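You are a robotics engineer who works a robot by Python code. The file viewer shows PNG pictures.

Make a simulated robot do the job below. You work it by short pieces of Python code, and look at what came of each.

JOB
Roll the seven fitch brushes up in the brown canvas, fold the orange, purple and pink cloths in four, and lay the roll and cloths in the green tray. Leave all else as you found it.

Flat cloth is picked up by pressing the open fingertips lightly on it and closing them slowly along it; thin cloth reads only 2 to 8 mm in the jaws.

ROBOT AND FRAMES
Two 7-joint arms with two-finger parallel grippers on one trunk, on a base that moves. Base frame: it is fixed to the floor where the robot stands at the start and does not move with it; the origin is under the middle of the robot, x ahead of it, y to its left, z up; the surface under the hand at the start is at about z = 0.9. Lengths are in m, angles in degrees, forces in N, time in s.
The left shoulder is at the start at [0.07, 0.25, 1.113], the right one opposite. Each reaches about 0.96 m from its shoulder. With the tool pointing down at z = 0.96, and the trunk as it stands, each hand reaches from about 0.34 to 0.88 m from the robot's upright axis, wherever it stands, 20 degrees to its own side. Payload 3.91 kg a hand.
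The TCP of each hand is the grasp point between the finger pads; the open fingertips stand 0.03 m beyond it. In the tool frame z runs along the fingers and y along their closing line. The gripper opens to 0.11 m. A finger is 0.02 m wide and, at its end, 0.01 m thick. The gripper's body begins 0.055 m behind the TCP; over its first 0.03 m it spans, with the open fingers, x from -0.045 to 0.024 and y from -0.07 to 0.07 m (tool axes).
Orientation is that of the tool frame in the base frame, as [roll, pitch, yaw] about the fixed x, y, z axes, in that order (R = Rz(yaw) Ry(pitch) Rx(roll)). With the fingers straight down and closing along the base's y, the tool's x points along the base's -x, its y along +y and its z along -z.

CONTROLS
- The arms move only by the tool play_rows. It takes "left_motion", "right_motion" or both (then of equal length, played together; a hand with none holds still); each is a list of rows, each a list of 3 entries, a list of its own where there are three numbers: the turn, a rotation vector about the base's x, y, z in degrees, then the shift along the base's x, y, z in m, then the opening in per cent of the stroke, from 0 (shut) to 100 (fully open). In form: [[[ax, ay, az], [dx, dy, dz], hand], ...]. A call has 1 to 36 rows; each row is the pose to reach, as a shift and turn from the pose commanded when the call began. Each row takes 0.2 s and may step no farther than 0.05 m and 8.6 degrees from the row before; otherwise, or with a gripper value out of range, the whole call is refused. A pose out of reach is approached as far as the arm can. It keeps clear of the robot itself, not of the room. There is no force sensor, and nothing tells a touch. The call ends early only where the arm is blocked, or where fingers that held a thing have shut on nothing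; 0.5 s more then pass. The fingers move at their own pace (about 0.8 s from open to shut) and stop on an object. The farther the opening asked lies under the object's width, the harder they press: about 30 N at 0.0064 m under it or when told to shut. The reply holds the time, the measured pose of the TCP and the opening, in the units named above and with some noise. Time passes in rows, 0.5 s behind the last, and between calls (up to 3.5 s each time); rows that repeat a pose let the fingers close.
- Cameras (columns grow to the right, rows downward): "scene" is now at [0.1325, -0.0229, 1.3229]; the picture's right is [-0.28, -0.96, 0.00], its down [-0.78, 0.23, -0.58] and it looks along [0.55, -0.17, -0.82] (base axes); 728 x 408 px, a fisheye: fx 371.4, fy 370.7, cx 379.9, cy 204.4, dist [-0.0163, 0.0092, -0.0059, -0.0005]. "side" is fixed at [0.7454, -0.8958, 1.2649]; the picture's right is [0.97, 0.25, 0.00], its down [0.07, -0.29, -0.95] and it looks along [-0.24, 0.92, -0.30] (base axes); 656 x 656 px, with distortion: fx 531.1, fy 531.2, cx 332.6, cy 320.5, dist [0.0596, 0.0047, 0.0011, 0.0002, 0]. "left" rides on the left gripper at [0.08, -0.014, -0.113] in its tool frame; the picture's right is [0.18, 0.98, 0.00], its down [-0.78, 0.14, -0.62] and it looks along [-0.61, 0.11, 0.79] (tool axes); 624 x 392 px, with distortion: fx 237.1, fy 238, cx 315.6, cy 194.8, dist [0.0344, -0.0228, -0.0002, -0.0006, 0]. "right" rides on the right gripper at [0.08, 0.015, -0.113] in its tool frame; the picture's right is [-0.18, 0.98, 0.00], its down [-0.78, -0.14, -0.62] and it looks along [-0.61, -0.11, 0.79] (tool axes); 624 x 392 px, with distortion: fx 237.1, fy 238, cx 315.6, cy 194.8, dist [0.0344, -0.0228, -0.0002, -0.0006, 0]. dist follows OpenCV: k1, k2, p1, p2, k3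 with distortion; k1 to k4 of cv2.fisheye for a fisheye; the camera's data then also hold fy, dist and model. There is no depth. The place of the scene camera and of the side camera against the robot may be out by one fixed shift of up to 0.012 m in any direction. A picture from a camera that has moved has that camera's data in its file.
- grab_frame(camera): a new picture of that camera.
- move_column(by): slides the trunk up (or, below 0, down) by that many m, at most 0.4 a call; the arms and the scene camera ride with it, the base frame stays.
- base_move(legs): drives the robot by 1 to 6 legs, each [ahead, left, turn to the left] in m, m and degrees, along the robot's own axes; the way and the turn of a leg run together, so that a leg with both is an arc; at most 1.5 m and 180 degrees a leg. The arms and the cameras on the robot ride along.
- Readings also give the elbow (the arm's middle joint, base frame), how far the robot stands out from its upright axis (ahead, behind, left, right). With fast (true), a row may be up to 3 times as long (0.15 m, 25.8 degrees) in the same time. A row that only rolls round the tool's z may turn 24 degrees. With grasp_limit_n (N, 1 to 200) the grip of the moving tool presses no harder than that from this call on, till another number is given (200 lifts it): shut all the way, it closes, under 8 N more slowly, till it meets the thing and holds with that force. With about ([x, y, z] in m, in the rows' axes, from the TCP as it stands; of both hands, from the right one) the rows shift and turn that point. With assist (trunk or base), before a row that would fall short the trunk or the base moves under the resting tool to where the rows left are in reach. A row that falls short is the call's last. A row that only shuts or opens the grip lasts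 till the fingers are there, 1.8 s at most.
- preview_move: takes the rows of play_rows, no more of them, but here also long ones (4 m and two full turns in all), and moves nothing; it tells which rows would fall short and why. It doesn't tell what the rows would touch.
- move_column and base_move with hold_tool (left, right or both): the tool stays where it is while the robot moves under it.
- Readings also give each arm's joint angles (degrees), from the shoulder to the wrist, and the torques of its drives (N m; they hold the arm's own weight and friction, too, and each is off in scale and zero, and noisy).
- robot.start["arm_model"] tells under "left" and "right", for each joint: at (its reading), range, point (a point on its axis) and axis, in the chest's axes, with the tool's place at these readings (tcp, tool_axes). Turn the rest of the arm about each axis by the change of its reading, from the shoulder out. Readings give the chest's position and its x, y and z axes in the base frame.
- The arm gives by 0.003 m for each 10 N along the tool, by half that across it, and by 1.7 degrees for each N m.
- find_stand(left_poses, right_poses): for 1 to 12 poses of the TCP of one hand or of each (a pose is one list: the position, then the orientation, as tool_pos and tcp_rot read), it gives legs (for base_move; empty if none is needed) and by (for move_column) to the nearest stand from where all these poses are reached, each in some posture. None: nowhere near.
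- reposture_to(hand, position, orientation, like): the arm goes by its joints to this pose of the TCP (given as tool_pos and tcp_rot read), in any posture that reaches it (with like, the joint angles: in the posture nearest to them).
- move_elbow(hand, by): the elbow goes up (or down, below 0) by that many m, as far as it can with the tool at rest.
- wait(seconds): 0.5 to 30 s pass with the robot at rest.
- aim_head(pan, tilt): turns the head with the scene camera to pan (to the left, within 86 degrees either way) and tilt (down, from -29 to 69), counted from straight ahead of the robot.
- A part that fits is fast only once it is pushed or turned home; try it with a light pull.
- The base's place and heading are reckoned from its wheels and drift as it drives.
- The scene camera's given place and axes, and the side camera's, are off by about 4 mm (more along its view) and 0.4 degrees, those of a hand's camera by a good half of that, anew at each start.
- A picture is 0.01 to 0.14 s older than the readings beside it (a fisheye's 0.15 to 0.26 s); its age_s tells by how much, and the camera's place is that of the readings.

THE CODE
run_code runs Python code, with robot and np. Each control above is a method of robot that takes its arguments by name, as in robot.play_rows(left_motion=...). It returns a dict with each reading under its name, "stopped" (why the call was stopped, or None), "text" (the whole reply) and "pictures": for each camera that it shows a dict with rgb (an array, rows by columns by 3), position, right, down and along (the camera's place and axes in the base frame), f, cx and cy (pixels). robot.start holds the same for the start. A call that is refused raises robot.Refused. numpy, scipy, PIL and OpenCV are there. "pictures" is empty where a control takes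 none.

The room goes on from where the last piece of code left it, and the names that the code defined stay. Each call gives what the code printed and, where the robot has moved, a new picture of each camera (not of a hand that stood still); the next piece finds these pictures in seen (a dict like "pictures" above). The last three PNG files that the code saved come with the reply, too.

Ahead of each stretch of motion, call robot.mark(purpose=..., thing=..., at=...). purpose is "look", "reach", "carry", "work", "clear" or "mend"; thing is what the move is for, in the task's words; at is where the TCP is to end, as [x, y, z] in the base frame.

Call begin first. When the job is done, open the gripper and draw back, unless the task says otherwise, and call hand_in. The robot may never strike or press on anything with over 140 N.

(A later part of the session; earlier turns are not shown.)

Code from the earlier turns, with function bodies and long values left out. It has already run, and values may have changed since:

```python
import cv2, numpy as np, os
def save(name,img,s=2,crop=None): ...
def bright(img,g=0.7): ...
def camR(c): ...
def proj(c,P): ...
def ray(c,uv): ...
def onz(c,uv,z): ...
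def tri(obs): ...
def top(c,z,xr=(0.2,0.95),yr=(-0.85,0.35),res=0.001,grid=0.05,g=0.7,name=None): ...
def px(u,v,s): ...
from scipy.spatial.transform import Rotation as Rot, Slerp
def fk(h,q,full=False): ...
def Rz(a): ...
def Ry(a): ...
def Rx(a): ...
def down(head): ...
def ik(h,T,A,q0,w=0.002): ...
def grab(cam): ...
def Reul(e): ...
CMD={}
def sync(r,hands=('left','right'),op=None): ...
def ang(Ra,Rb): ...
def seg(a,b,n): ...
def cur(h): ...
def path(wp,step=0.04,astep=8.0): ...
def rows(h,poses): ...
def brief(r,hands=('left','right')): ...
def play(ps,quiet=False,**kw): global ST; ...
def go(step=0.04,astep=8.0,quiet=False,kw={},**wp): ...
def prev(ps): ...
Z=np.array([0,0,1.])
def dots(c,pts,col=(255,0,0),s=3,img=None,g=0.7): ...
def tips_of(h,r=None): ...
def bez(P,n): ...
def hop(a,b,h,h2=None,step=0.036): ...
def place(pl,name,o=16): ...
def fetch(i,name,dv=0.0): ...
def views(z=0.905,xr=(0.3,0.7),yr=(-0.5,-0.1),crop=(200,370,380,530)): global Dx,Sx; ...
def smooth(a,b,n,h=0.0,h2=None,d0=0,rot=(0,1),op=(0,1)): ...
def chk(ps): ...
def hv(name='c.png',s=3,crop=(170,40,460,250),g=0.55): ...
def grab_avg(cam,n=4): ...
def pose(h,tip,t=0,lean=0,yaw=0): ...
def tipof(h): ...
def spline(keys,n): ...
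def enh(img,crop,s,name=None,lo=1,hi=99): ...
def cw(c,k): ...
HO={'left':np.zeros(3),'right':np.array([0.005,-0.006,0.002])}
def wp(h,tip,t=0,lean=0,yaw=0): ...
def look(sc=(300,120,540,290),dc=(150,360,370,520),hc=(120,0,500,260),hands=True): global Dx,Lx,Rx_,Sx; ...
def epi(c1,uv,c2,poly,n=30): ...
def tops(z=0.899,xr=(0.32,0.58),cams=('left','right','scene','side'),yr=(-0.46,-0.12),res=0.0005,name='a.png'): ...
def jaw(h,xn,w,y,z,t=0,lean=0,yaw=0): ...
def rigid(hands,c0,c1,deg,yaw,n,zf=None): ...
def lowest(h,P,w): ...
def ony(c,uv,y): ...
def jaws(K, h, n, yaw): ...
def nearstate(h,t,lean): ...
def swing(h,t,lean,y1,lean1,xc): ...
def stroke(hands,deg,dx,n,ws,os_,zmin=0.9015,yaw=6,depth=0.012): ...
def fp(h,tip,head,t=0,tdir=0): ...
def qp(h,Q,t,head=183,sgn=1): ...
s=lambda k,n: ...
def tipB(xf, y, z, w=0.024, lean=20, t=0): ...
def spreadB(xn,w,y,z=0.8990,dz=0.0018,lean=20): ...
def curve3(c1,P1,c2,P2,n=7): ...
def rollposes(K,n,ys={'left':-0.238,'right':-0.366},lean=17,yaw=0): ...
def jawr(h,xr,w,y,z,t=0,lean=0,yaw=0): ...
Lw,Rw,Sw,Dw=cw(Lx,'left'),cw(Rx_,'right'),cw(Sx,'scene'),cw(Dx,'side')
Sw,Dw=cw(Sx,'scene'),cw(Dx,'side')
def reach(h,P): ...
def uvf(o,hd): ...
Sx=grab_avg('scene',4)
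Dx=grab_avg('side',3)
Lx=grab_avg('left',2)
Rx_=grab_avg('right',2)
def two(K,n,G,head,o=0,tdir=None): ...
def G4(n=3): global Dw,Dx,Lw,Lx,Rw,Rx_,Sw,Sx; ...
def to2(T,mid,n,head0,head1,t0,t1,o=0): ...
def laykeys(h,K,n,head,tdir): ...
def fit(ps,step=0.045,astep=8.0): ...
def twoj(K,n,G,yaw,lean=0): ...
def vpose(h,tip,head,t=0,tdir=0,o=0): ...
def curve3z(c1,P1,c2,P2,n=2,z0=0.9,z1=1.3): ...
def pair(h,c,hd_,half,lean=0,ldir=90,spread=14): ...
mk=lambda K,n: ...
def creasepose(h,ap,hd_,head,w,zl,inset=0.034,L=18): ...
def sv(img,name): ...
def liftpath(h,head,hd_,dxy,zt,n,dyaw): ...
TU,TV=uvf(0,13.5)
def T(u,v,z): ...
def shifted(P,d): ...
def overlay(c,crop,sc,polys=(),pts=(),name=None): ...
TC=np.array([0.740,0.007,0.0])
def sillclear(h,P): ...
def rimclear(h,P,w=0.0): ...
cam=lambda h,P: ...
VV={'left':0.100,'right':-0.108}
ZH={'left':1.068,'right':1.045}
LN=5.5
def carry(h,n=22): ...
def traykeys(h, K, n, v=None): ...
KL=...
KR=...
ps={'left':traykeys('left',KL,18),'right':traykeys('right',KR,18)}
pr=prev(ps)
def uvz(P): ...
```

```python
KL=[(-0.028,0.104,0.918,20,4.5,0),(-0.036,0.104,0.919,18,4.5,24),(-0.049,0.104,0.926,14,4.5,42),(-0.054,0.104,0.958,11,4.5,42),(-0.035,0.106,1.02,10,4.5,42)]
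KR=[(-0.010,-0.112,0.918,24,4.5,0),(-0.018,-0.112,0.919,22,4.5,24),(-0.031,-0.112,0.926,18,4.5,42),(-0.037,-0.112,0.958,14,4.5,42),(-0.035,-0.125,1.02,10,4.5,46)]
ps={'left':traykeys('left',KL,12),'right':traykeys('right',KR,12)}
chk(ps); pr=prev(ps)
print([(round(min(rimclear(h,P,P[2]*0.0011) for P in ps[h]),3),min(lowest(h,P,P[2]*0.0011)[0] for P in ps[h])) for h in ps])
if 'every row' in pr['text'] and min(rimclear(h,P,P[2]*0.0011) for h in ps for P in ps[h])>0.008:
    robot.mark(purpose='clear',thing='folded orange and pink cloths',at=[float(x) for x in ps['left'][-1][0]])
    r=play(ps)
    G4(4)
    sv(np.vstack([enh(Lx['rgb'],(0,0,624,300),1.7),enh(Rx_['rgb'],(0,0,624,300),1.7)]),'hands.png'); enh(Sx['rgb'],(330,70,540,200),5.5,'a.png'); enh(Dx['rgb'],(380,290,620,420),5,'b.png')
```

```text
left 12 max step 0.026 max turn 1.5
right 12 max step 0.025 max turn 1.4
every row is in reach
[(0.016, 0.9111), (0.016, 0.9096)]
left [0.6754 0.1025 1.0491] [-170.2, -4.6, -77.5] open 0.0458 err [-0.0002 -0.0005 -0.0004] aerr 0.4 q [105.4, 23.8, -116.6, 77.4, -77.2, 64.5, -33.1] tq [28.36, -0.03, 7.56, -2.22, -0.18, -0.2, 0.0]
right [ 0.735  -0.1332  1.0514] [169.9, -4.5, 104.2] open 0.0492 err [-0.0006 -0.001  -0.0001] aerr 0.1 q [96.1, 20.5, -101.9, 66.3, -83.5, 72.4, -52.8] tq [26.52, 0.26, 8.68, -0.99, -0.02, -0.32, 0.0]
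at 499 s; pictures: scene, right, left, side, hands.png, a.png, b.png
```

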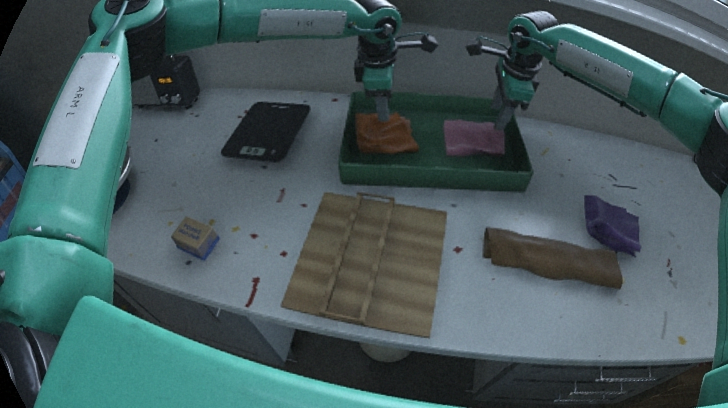

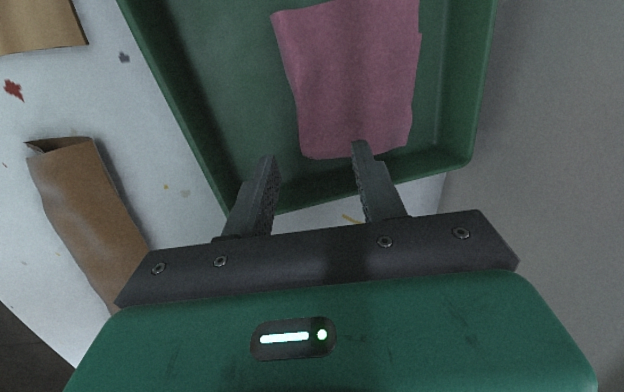

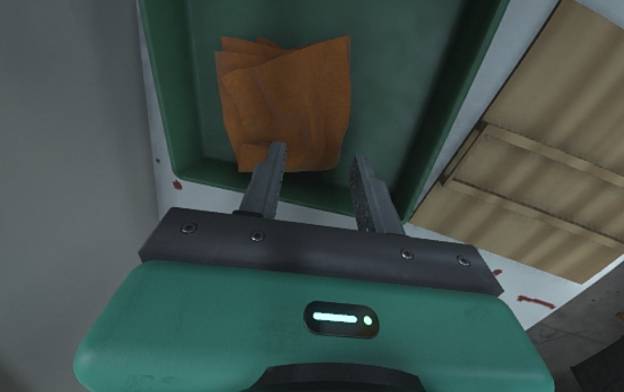

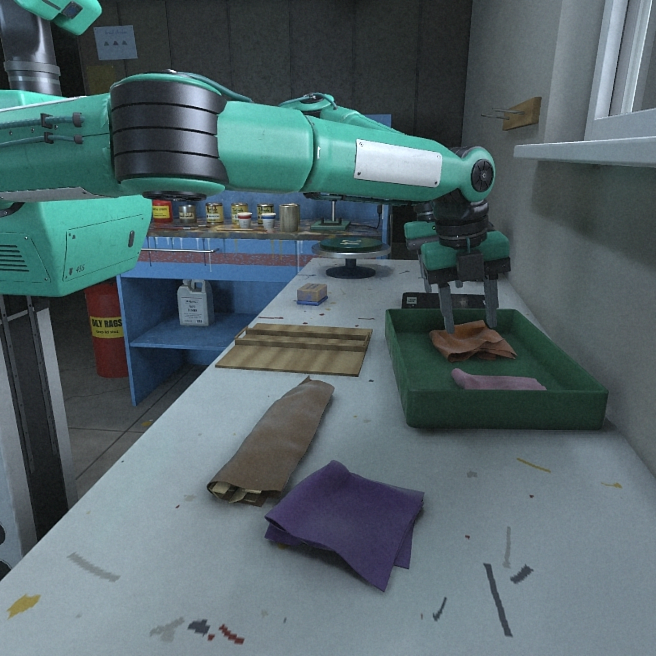

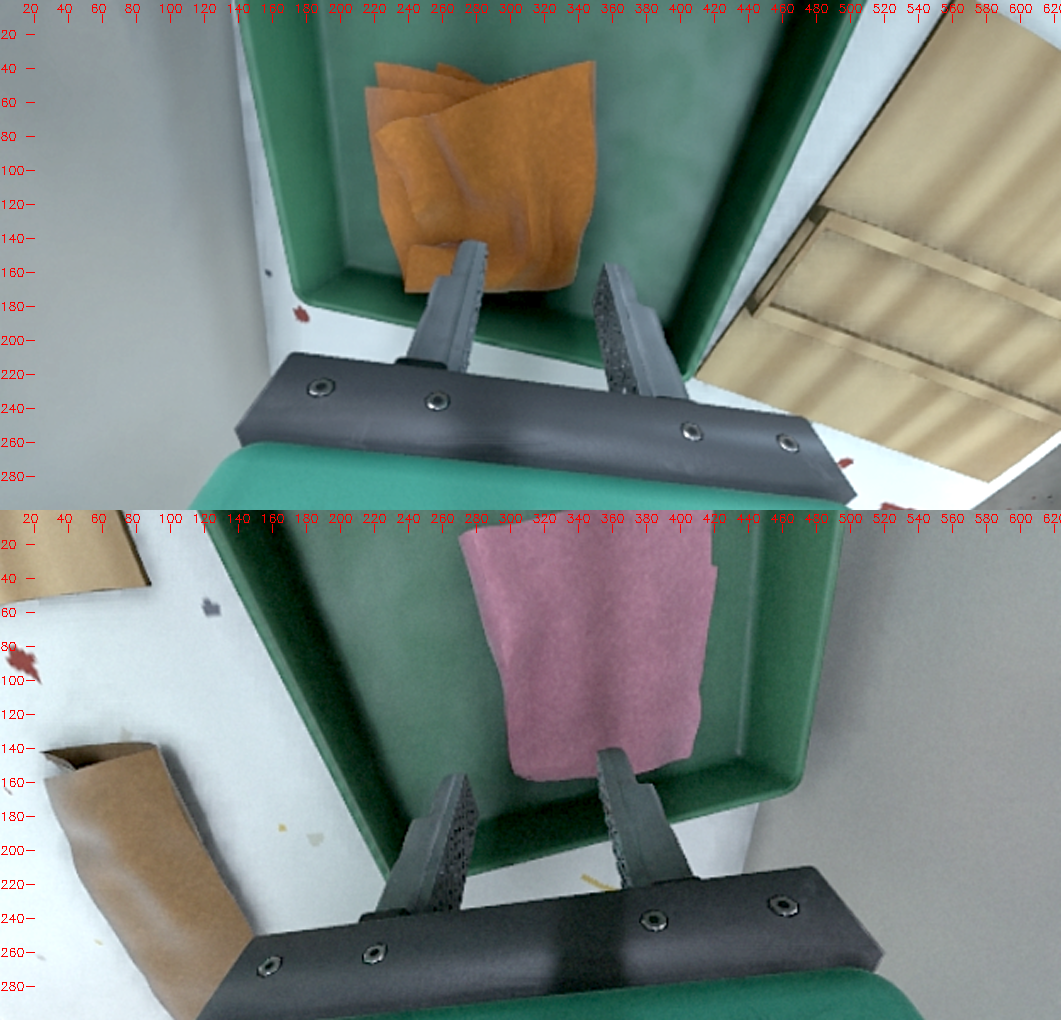

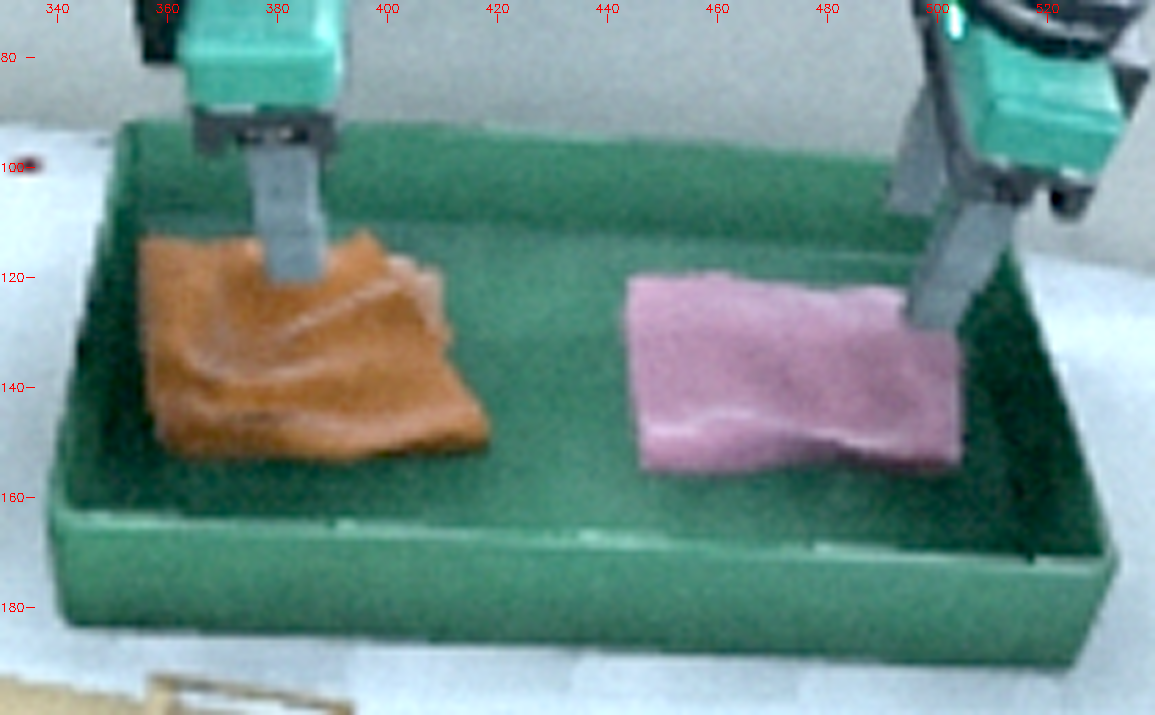

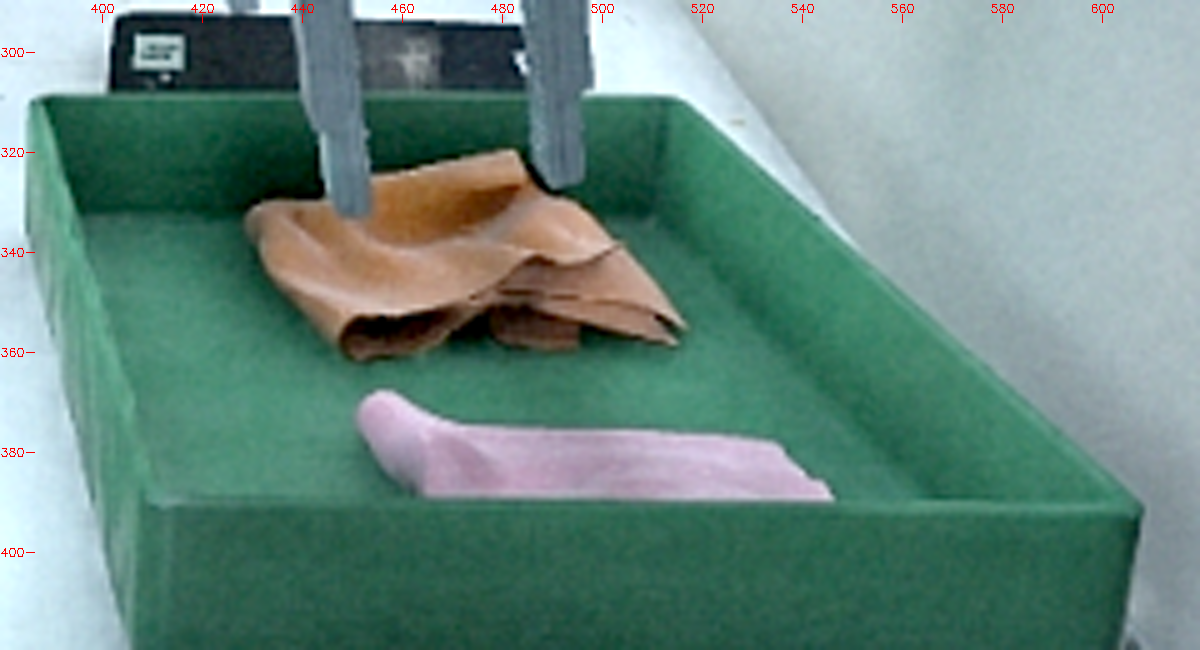

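```python
G4(10)
enh(Lx['rgb'],(190,20,380,210),5.5,'a.png'); enh(Dx['rgb'],(420,305,530,370),10,'b.png'); enh(Sx['rgb'],(340,100,430,165),12,'c.png')
for nm,obs in {'far-left':[(Lw,(238,171)),(Dw,(483,319.5)),(Sw,(355,112.5))],'near-right':[(Lw,(349,37)),(Dw,(448,357)),(Sw,(418,147))],'c1':[(Lw,(221,79)),(Dw,(504,338))],'c2':[(Lw,(214.5,51)),(Dw,(517,355))],'c3':[(Lw,(220,37)),(Dw,(515,358.5))],'c4':[(Lw,(257,37)),(Dw,(495,359))],'near-left':[(Lw,(336,165)),(Dw,(430,331)),(Sw,(359,146))]}.items():
    p,e=tri([(c,np.array(a,float)) for c,a in obs]); print(nm,uvz(p),e)
```

```text
far-left [0.064 0.183 0.934] [0.0061, 0.0057, 0.0015]
near-right [-0.033  0.032  0.914] [0.0047, 0.0036, 0.0035]
c1 [0.081 0.087 0.927] [0.004, 0.004]
c2 [0.101 0.067 0.901] [0.0046, 0.0046]
c3 [0.094 0.054 0.899] [0.0037, 0.0037]
c4 [0.055 0.047 0.901] [0.0039, 0.0039]
near-left [-0.047  0.157  0.92 ] [0.0077, 0.0044, 0.0066]
at 499 s; pictures: a.png, b.png, c.png
```

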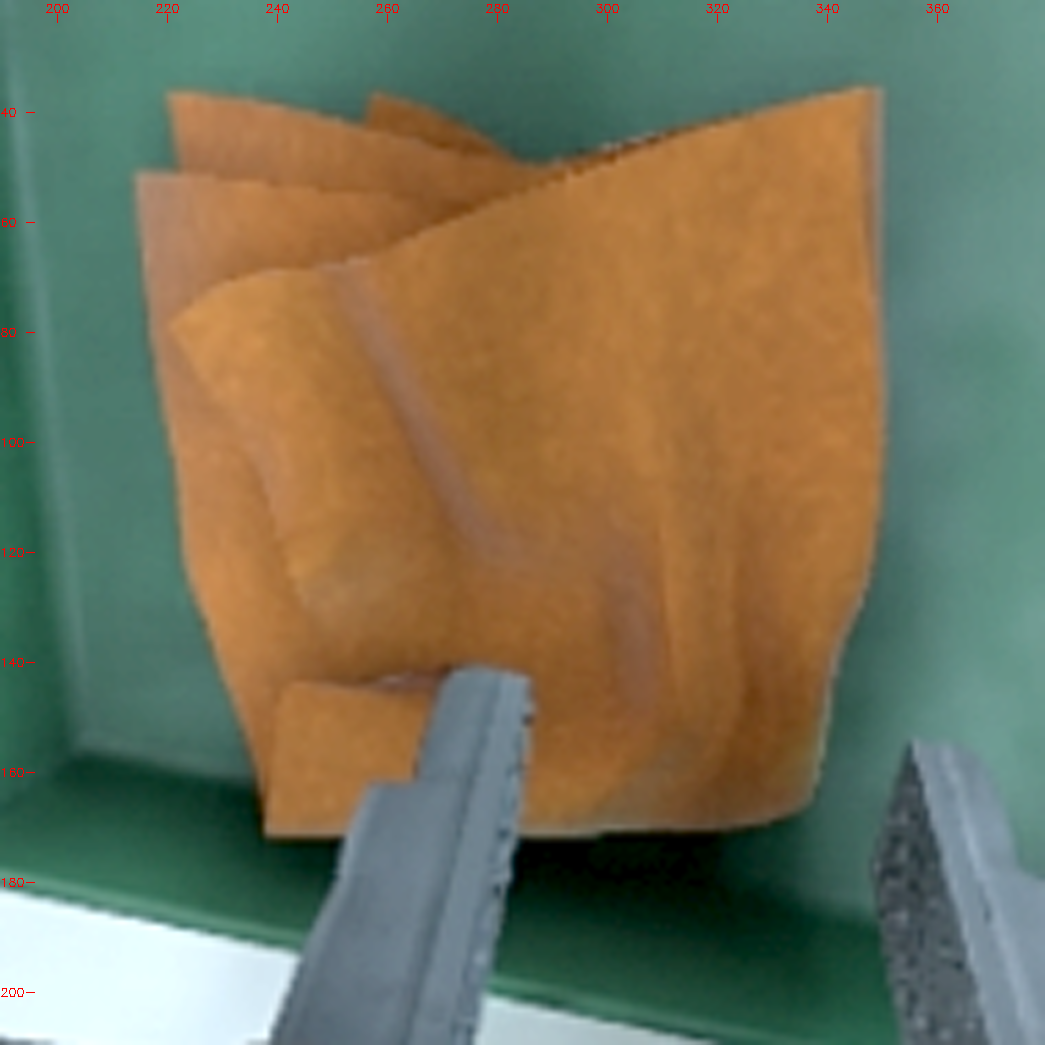

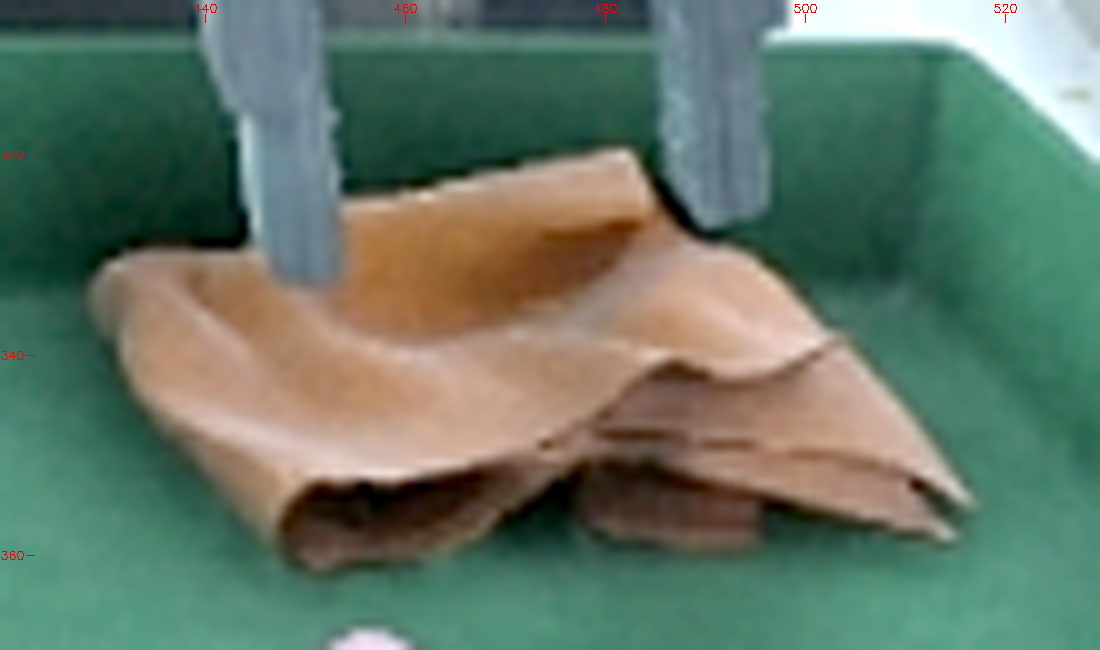

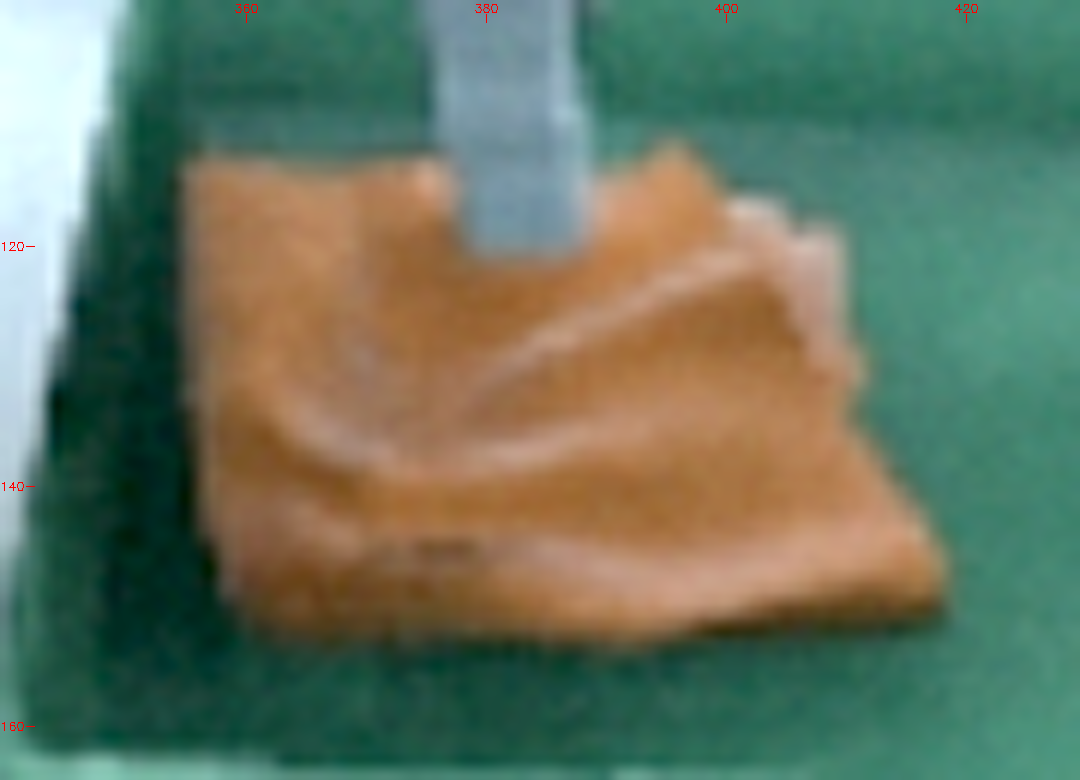

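```python
for uv in [(349,37),(350,60),(350,90),(348,120),(341,140),(338,160),(330,169)]:
    print(uv,uvz(onz(Lw,np.array(uv,float),0.912)),uvz(onz(Lw,np.array(uv,float),0.92)))
def tpinch(h,uf,v,w,t,lean,zl,yaw=13.5):
    """far finger's inner tip edge at (uf,v); lowest fingertip corner at zl"""
    _,R=pose(h,[0,0,0],t,lean,yaw); cdir=R[:,1]*np.sign(R[:,1]@TU)
    tip=T(uf,v,0.92)-cdir*w/2
    P=wp(h,tip,t,lean,yaw)+(w/0.11*100,)
    lo=min((P[0]-HO[h]+P[1]@np.array([sx*0.01,sy*(w/2+0.01),0.03]))[2] for sx in(-1,1) for sy in(-1,1))
    return (P[0]+Z*(zl-lo),P[1],P[2])
for t,LL,LR in [(3,22,28),(6,24,26),(8,24,26),(0,24,26)]:
    A=tpinch('left',-0.016,0.138,0.056,t,LL,0.903,18); B=tpinch('right',-0.008,0.054,0.056,t,LR,0.903,18)
    print(t,LL,LR,'rim',round(rimclear('left',A,0.056),3),round(rimclear('right',B,0.056),3),'cam',np.linalg.norm(cam('left',A)-cam('right',B)).round(3))
r_=robot.preview_move(left_motion=rows('left',[A]),right_motion=rows('right',[B])); print(r_['text'])
```

```text
(349, 37) [-0.037  0.032  0.912] [-0.038  0.033  0.92 ]
(350, 60) [-0.043  0.049  0.912] [-0.043  0.049  0.92 ]
(350, 90) [-0.049  0.074  0.912] [-0.049  0.073  0.92 ]
(348, 120) [-0.054  0.103  0.912] [-0.054  0.1    0.92 ]
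(341, 140) [-0.052  0.125  0.912] [-0.052  0.122  0.92 ]
(338, 160) [-0.054  0.149  0.912] [-0.054  0.146  0.92 ]
(330, 169) [-0.047  0.162  0.912] [-0.047  0.159  0.92 ]
3 22 28 rim 0.018 0.024 cam 0.06
6 24 26 rim 0.014 0.021 cam 0.06
8 24 26 rim 0.013 0.019 cam 0.06
0 24 26 rim 0.015 0.028 cam 0.06
every row is in reach
at 499 s; pictures: scene, side
```

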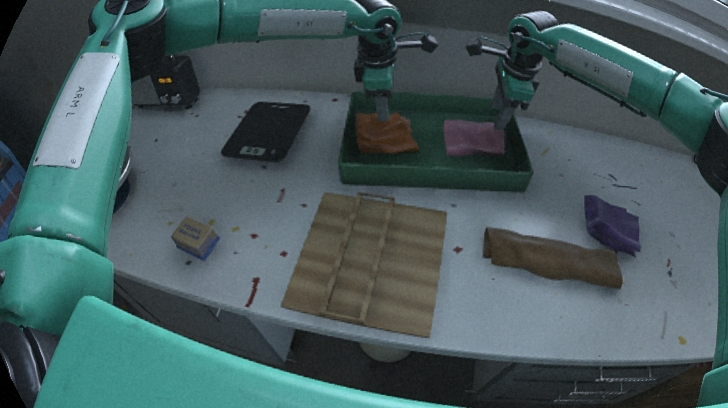

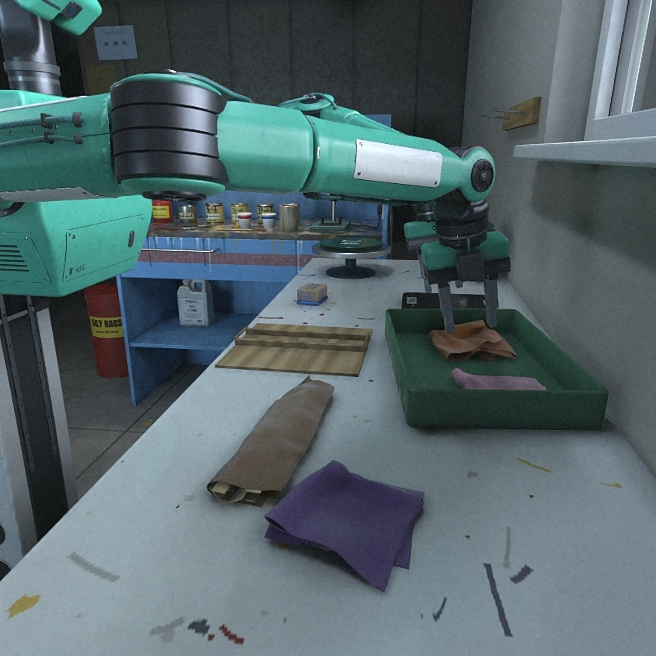

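```python
OP={'left':(-0.022,0.140,24),'right':(-0.013,0.055,26)}
def opinch(h,w,zl=0.903,t=8): return tpinch(h,OP[h][0],OP[h][1],w,t,OP[h][2],zl,18)
tg={h:opinch(h,0.056,0.930) for h in OP}
ps={'left':smooth(cur('left'),tg['left'],12,0.0,0.03,rot=(0,0.7)),'right':smooth(cur('right'),tg['right'],12,0.0,0.04,rot=(0,0.7))}
chk(ps); pr=prev(ps)
cd=[round(float(np.linalg.norm(cam('left',a)-cam('right',b))),3) for a,b in zip(ps['left'],ps['right'])]; print(cd)
print([round(min(rimclear(h,P,P[2]*0.0011) for P in ps[h]),3) for h in ps],[round(min(sillclear(h,P) for P in ps[h]),3) for h in ps])
if 'every row' in pr['text'] and min(cd)>0.057:
    robot.mark(purpose='mend',thing='orange cloth that lies buckled in the tray',at=[float(x) for x in ps['left'][-1][0]])
    r=play(ps)
    G4(4)
    sv(np.vstack([enh(Lx['rgb'],(100,0,524,260),2.3),enh(Rx_['rgb'],(100,0,524,260),2.3)]),'hands.png'); enh(Sx['rgb'],(330,70,540,200),5.5,'a.png'); enh(Dx['rgb'],(380,270,560,400),6,'b.png')
```

```text
left 12 max step 0.010 max turn 2.3
right 12 max step 0.021 max turn 2.7
every row is in reach
[0.097, 0.099, 0.099, 0.097, 0.095, 0.092, 0.089, 0.086, 0.077, 0.066, 0.062, 0.061]
[0.026, 0.039] [0.114, 0.087]
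left [0.6521 0.1395 0.9663] [-171.0, -23.7, -75.5] open 0.0548 err [-0.0001 -0.0004 -0.0002] aerr 0.3 q [93.9, 36.9, -112.1, 83.7, -76.2, 46.4, -38.6] tq [25.82, -0.34, 8.33, 0.13, 0.23, -0.32, -0.01]
right [0.6935 0.0291 0.9684] [171.2, -25.8, 111.9] open 0.0552 err [-0.0001 -0.0001  0.0001] aerr 0.1 q [82.7, 8.2, -93.9, 55.3, -74.3, 61.2, -62.7] tq [26.08, 0.09, 8.85, 0.32, 0.52, -0.36, -0.04]
at 502 s; pictures: scene, right, left, side, hands.png, a.png, b.png
```

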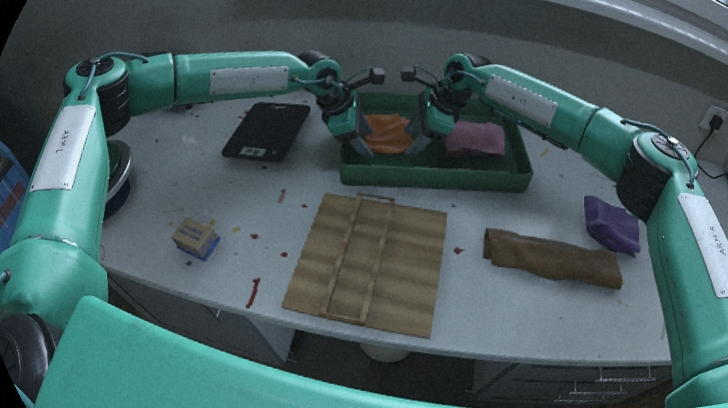

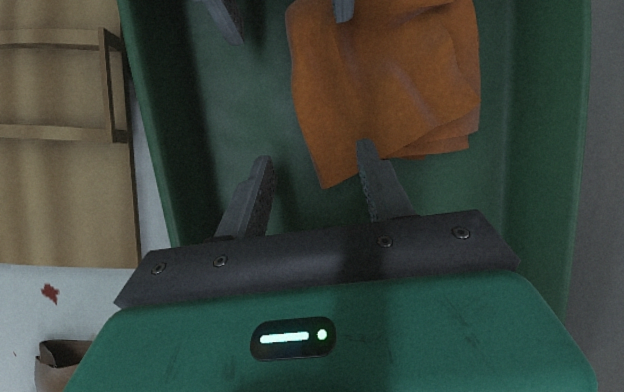

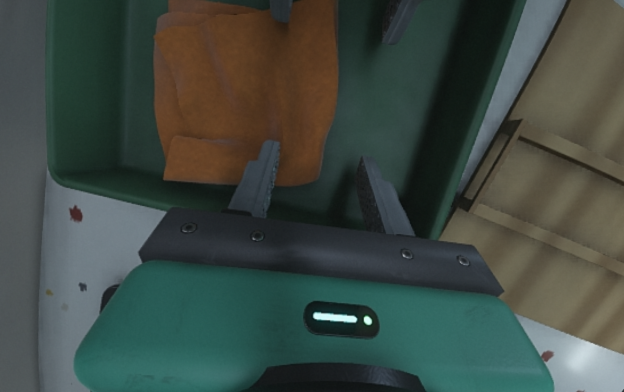

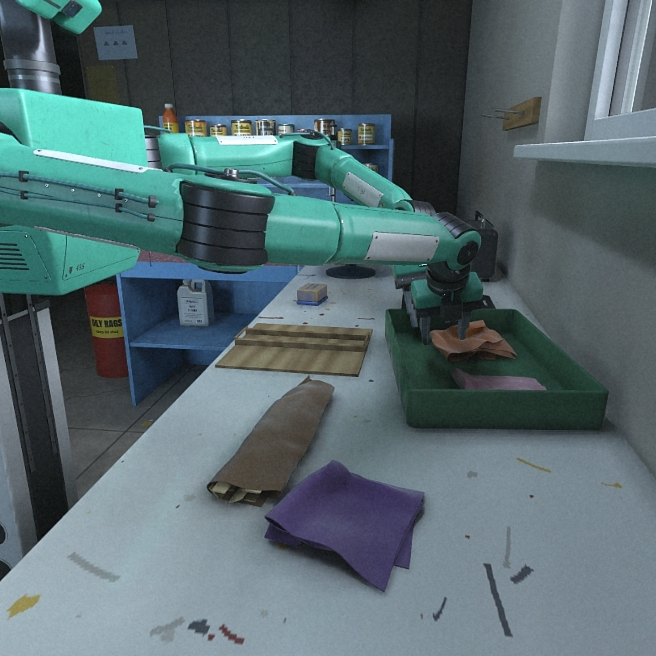

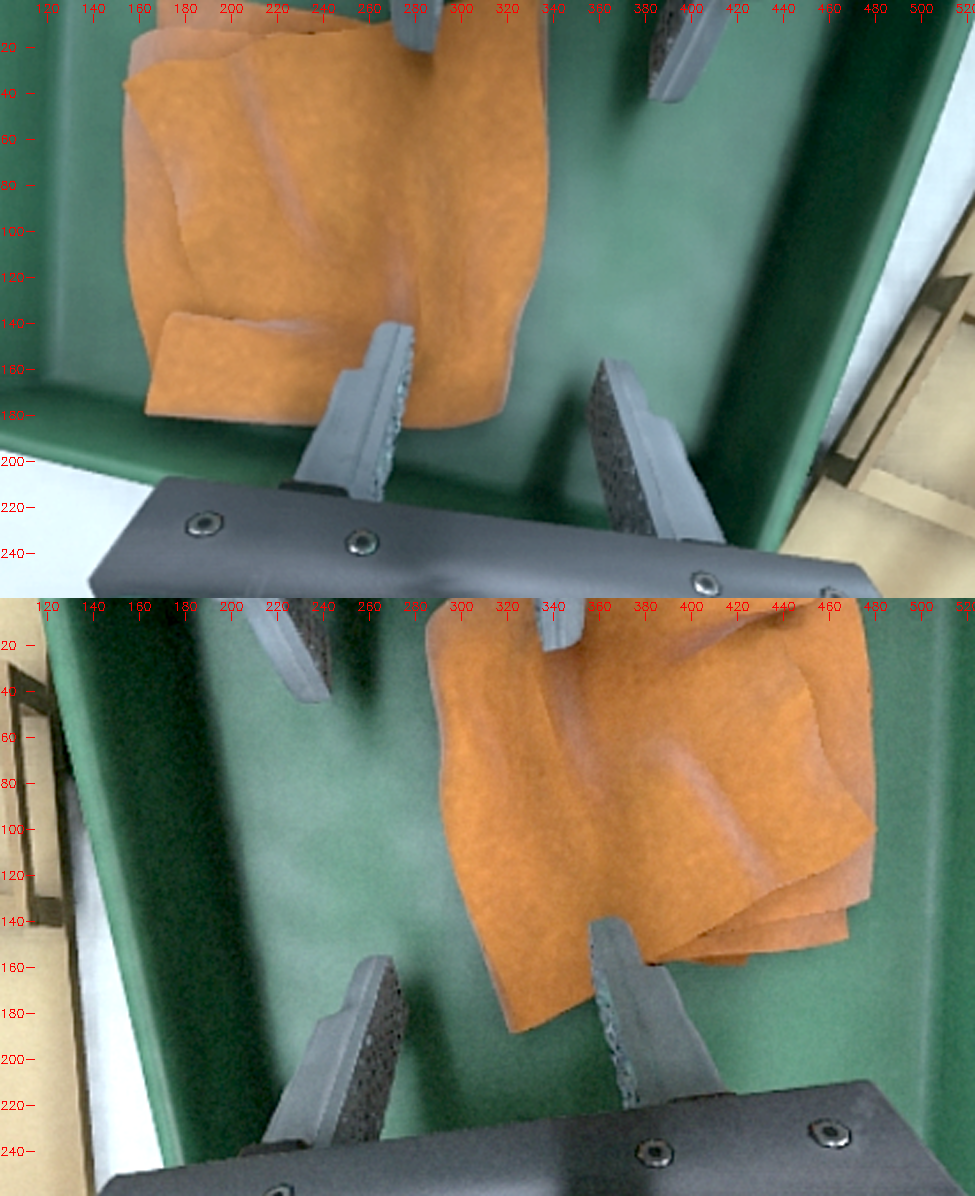

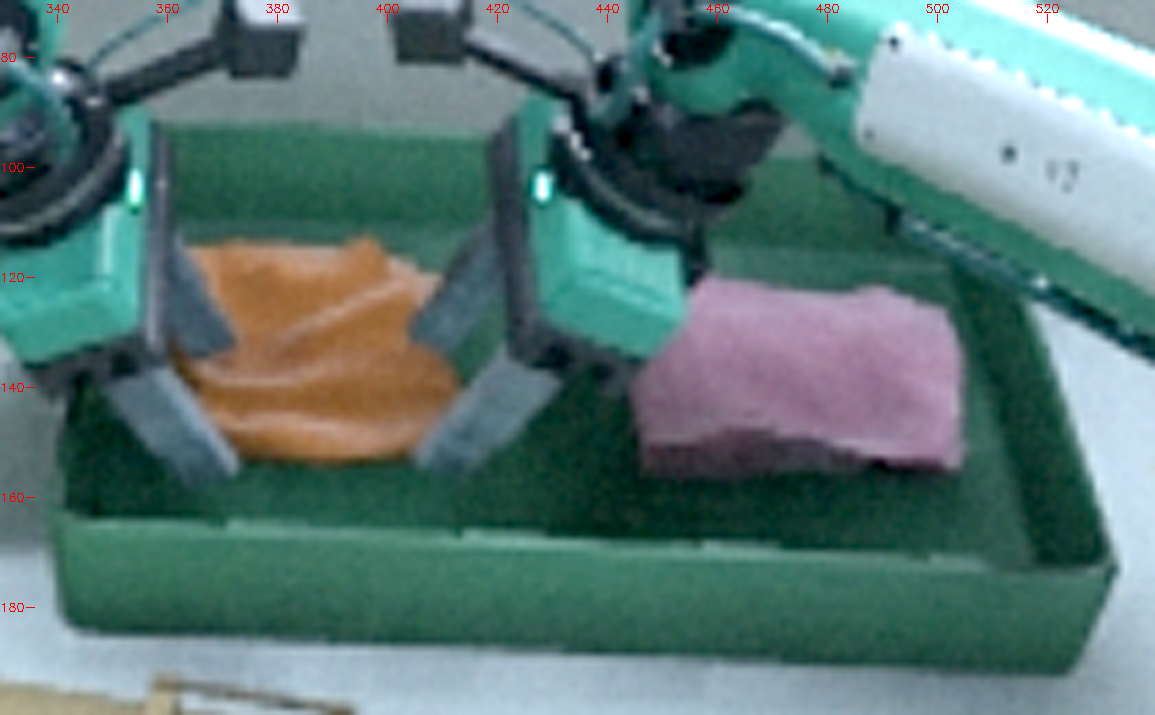

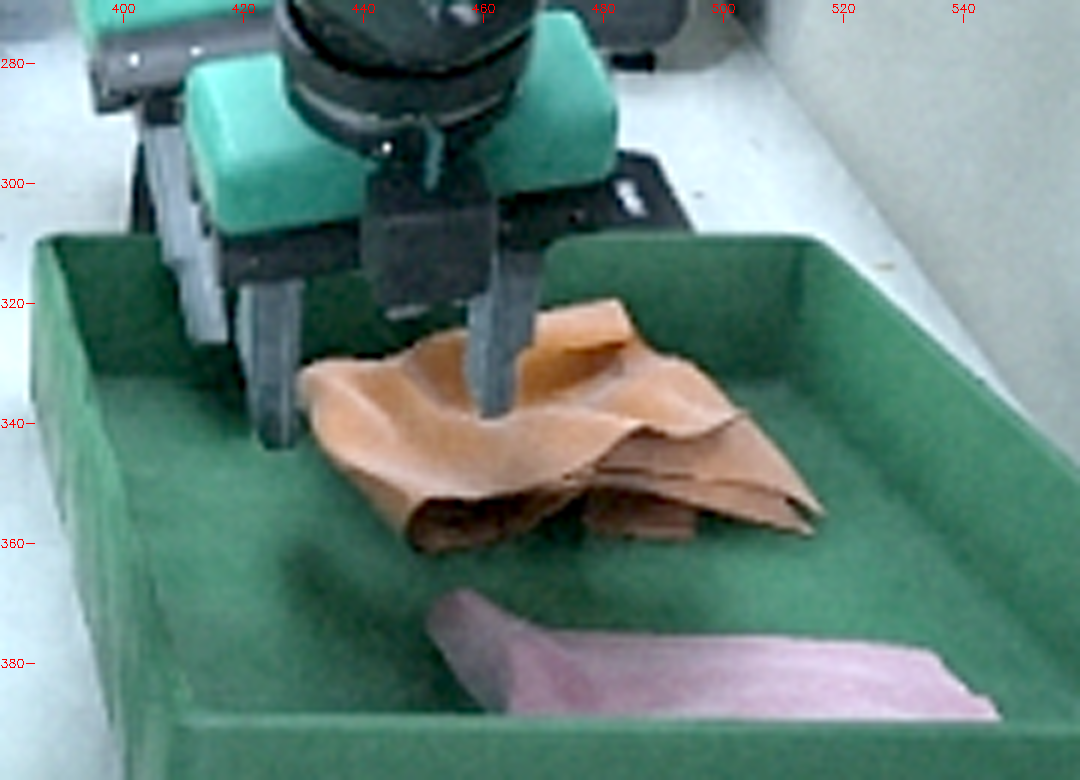

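```python
OP={'left':(-0.022,0.142,24),'right':(-0.014,0.061,28)}
def foot(h,P,w):
    return [[P[0]-HO[h]+P[1]@np.array([sx*0.01,sy*(w/2+t),0.03]) for sx,t in((-1,0),(1,0),(1,0.01),(-1,0.01))] for sy in(-1,1)]
F=sum([foot(h,opinch(h,0.056),0.056) for h in OP],[])
a=overlay(Lw,(130,0,430,230),3,F); b=overlay(Rw,(200,0,500,230),3,F); sv(np.hstack([a,b]),'a.png')
print(np.linalg.norm(cam('left',opinch('left',0.056))-cam('right',opinch('right',0.056))), [rimclear(h,opinch(h,0.056),0.056) for h in OP])
for nm,obs in {'c1':[(Lw,(153.5,36)),(Rw,(480,101))],'c2':[(Lw,(157,17)),(Rw,(478,130))]}.items():
    p,e=tri([(c,np.array(a,float)) for c,a in obs]); print(nm,uvz(p),e)
```

```text
0.0629874794530217 [0.01298316300110767, 0.013183452837465878]
c1 [0.087 0.084 0.917] [0.0021, 0.0021]
c2 [0.109 0.063 0.887] [0.0023, 0.0023]
at 502 s; pictures: a.png
```

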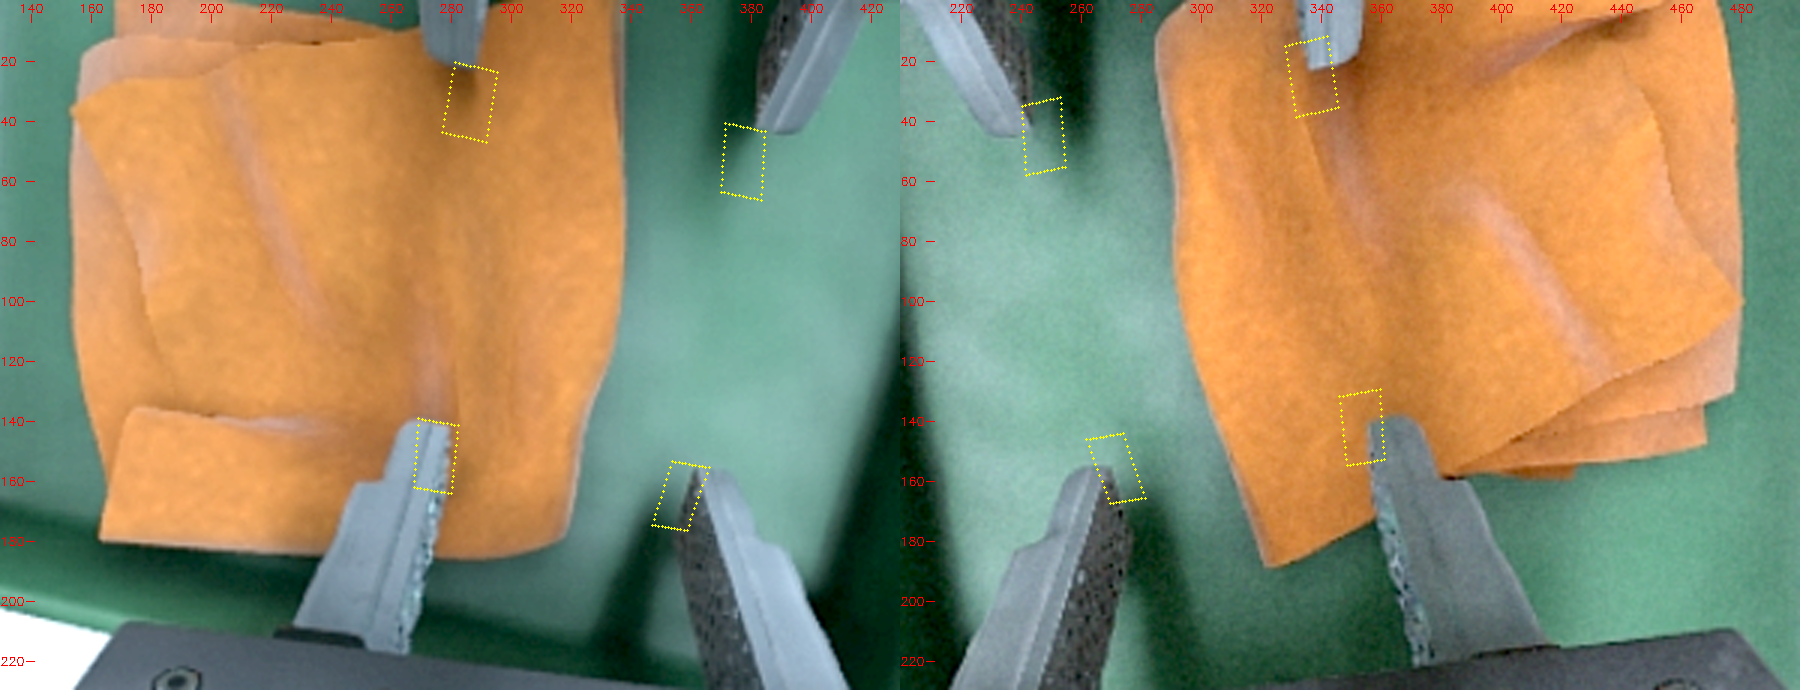

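```python
robot.mark(purpose='mend',thing='orange cloth: pinch its crease with both hands',at=[float(x) for x in opinch('left',0)[0]])
ps={h:smooth(cur(h),opinch(h,0.056),4) for h in OP}
r=play(ps)
err={h:np.array(r[h+'_tool_pos'])-CMD[h]['p'] for h in OP}
if max(e[2] for e in err.values())<0.004:
    ws=np.r_[np.linspace(0.056,0,11)[1:],0]
    r=play({h:[opinch(h,w) for w in ws] for h in OP})
G4(4)
sv(np.vstack([enh(Lx['rgb'],(100,0,524,260),2.3),enh(Rx_['rgb'],(100,0,524,260),2.3)]),'hands.png'); enh(Sx['rgb'],(330,70,540,200),5.5,'a.png'); enh(Dx['rgb'],(380,270,560,400),6,'b.png')
```

```text
left [0.6513 0.1413 0.9393] [-171.0, -23.7, -75.5] open 0.0548 err [-0.0004 -0.0005 -0.0002] aerr 0.3 q [91.4, 36.5, -112.4, 82.5, -77.2, 44.4, -39.4] tq [25.96, 0.29, 8.46, -0.14, 0.21, -0.32, -0.09]
right [0.691  0.0331 0.9414] [170.9, -27.7, 112.1] open 0.0552 err [-0.0006 -0.0008  0.0002] aerr 0.2 q [79.9, 7.7, -93.4, 54.0, -74.1, 58.9, -64.7] tq [27.63, -0.25, 8.47, 1.18, 0.49, -0.42, -0.02]
left [0.6778 0.149  0.9384] [-171.3, -23.8, -75.8] open 0.0068 err [-0.0003 -0.0014  0.0028] aerr 0.3 q [90.2, 34.0, -111.2, 75.3, -72.5, 46.4, -45.9] tq [23.64, -0.02, 6.08, -1.15, -0.06, -0.02, -0.06]
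right [0.7175 0.042  0.9381] [171.3, -27.7, 112.1] open 0.0029 err [-0.0005 -0.0005  0.0008] aerr 0.3 q [79.1, 2.0, -91.5, 41.4, -72.0, 62.2, -71.9] tq [25.75, -0.45, 6.29, 0.44, 0.33, -0.32, -0.06]
at 506 s; pictures: scene, right, left, side, hands.png, a.png, b.png
```

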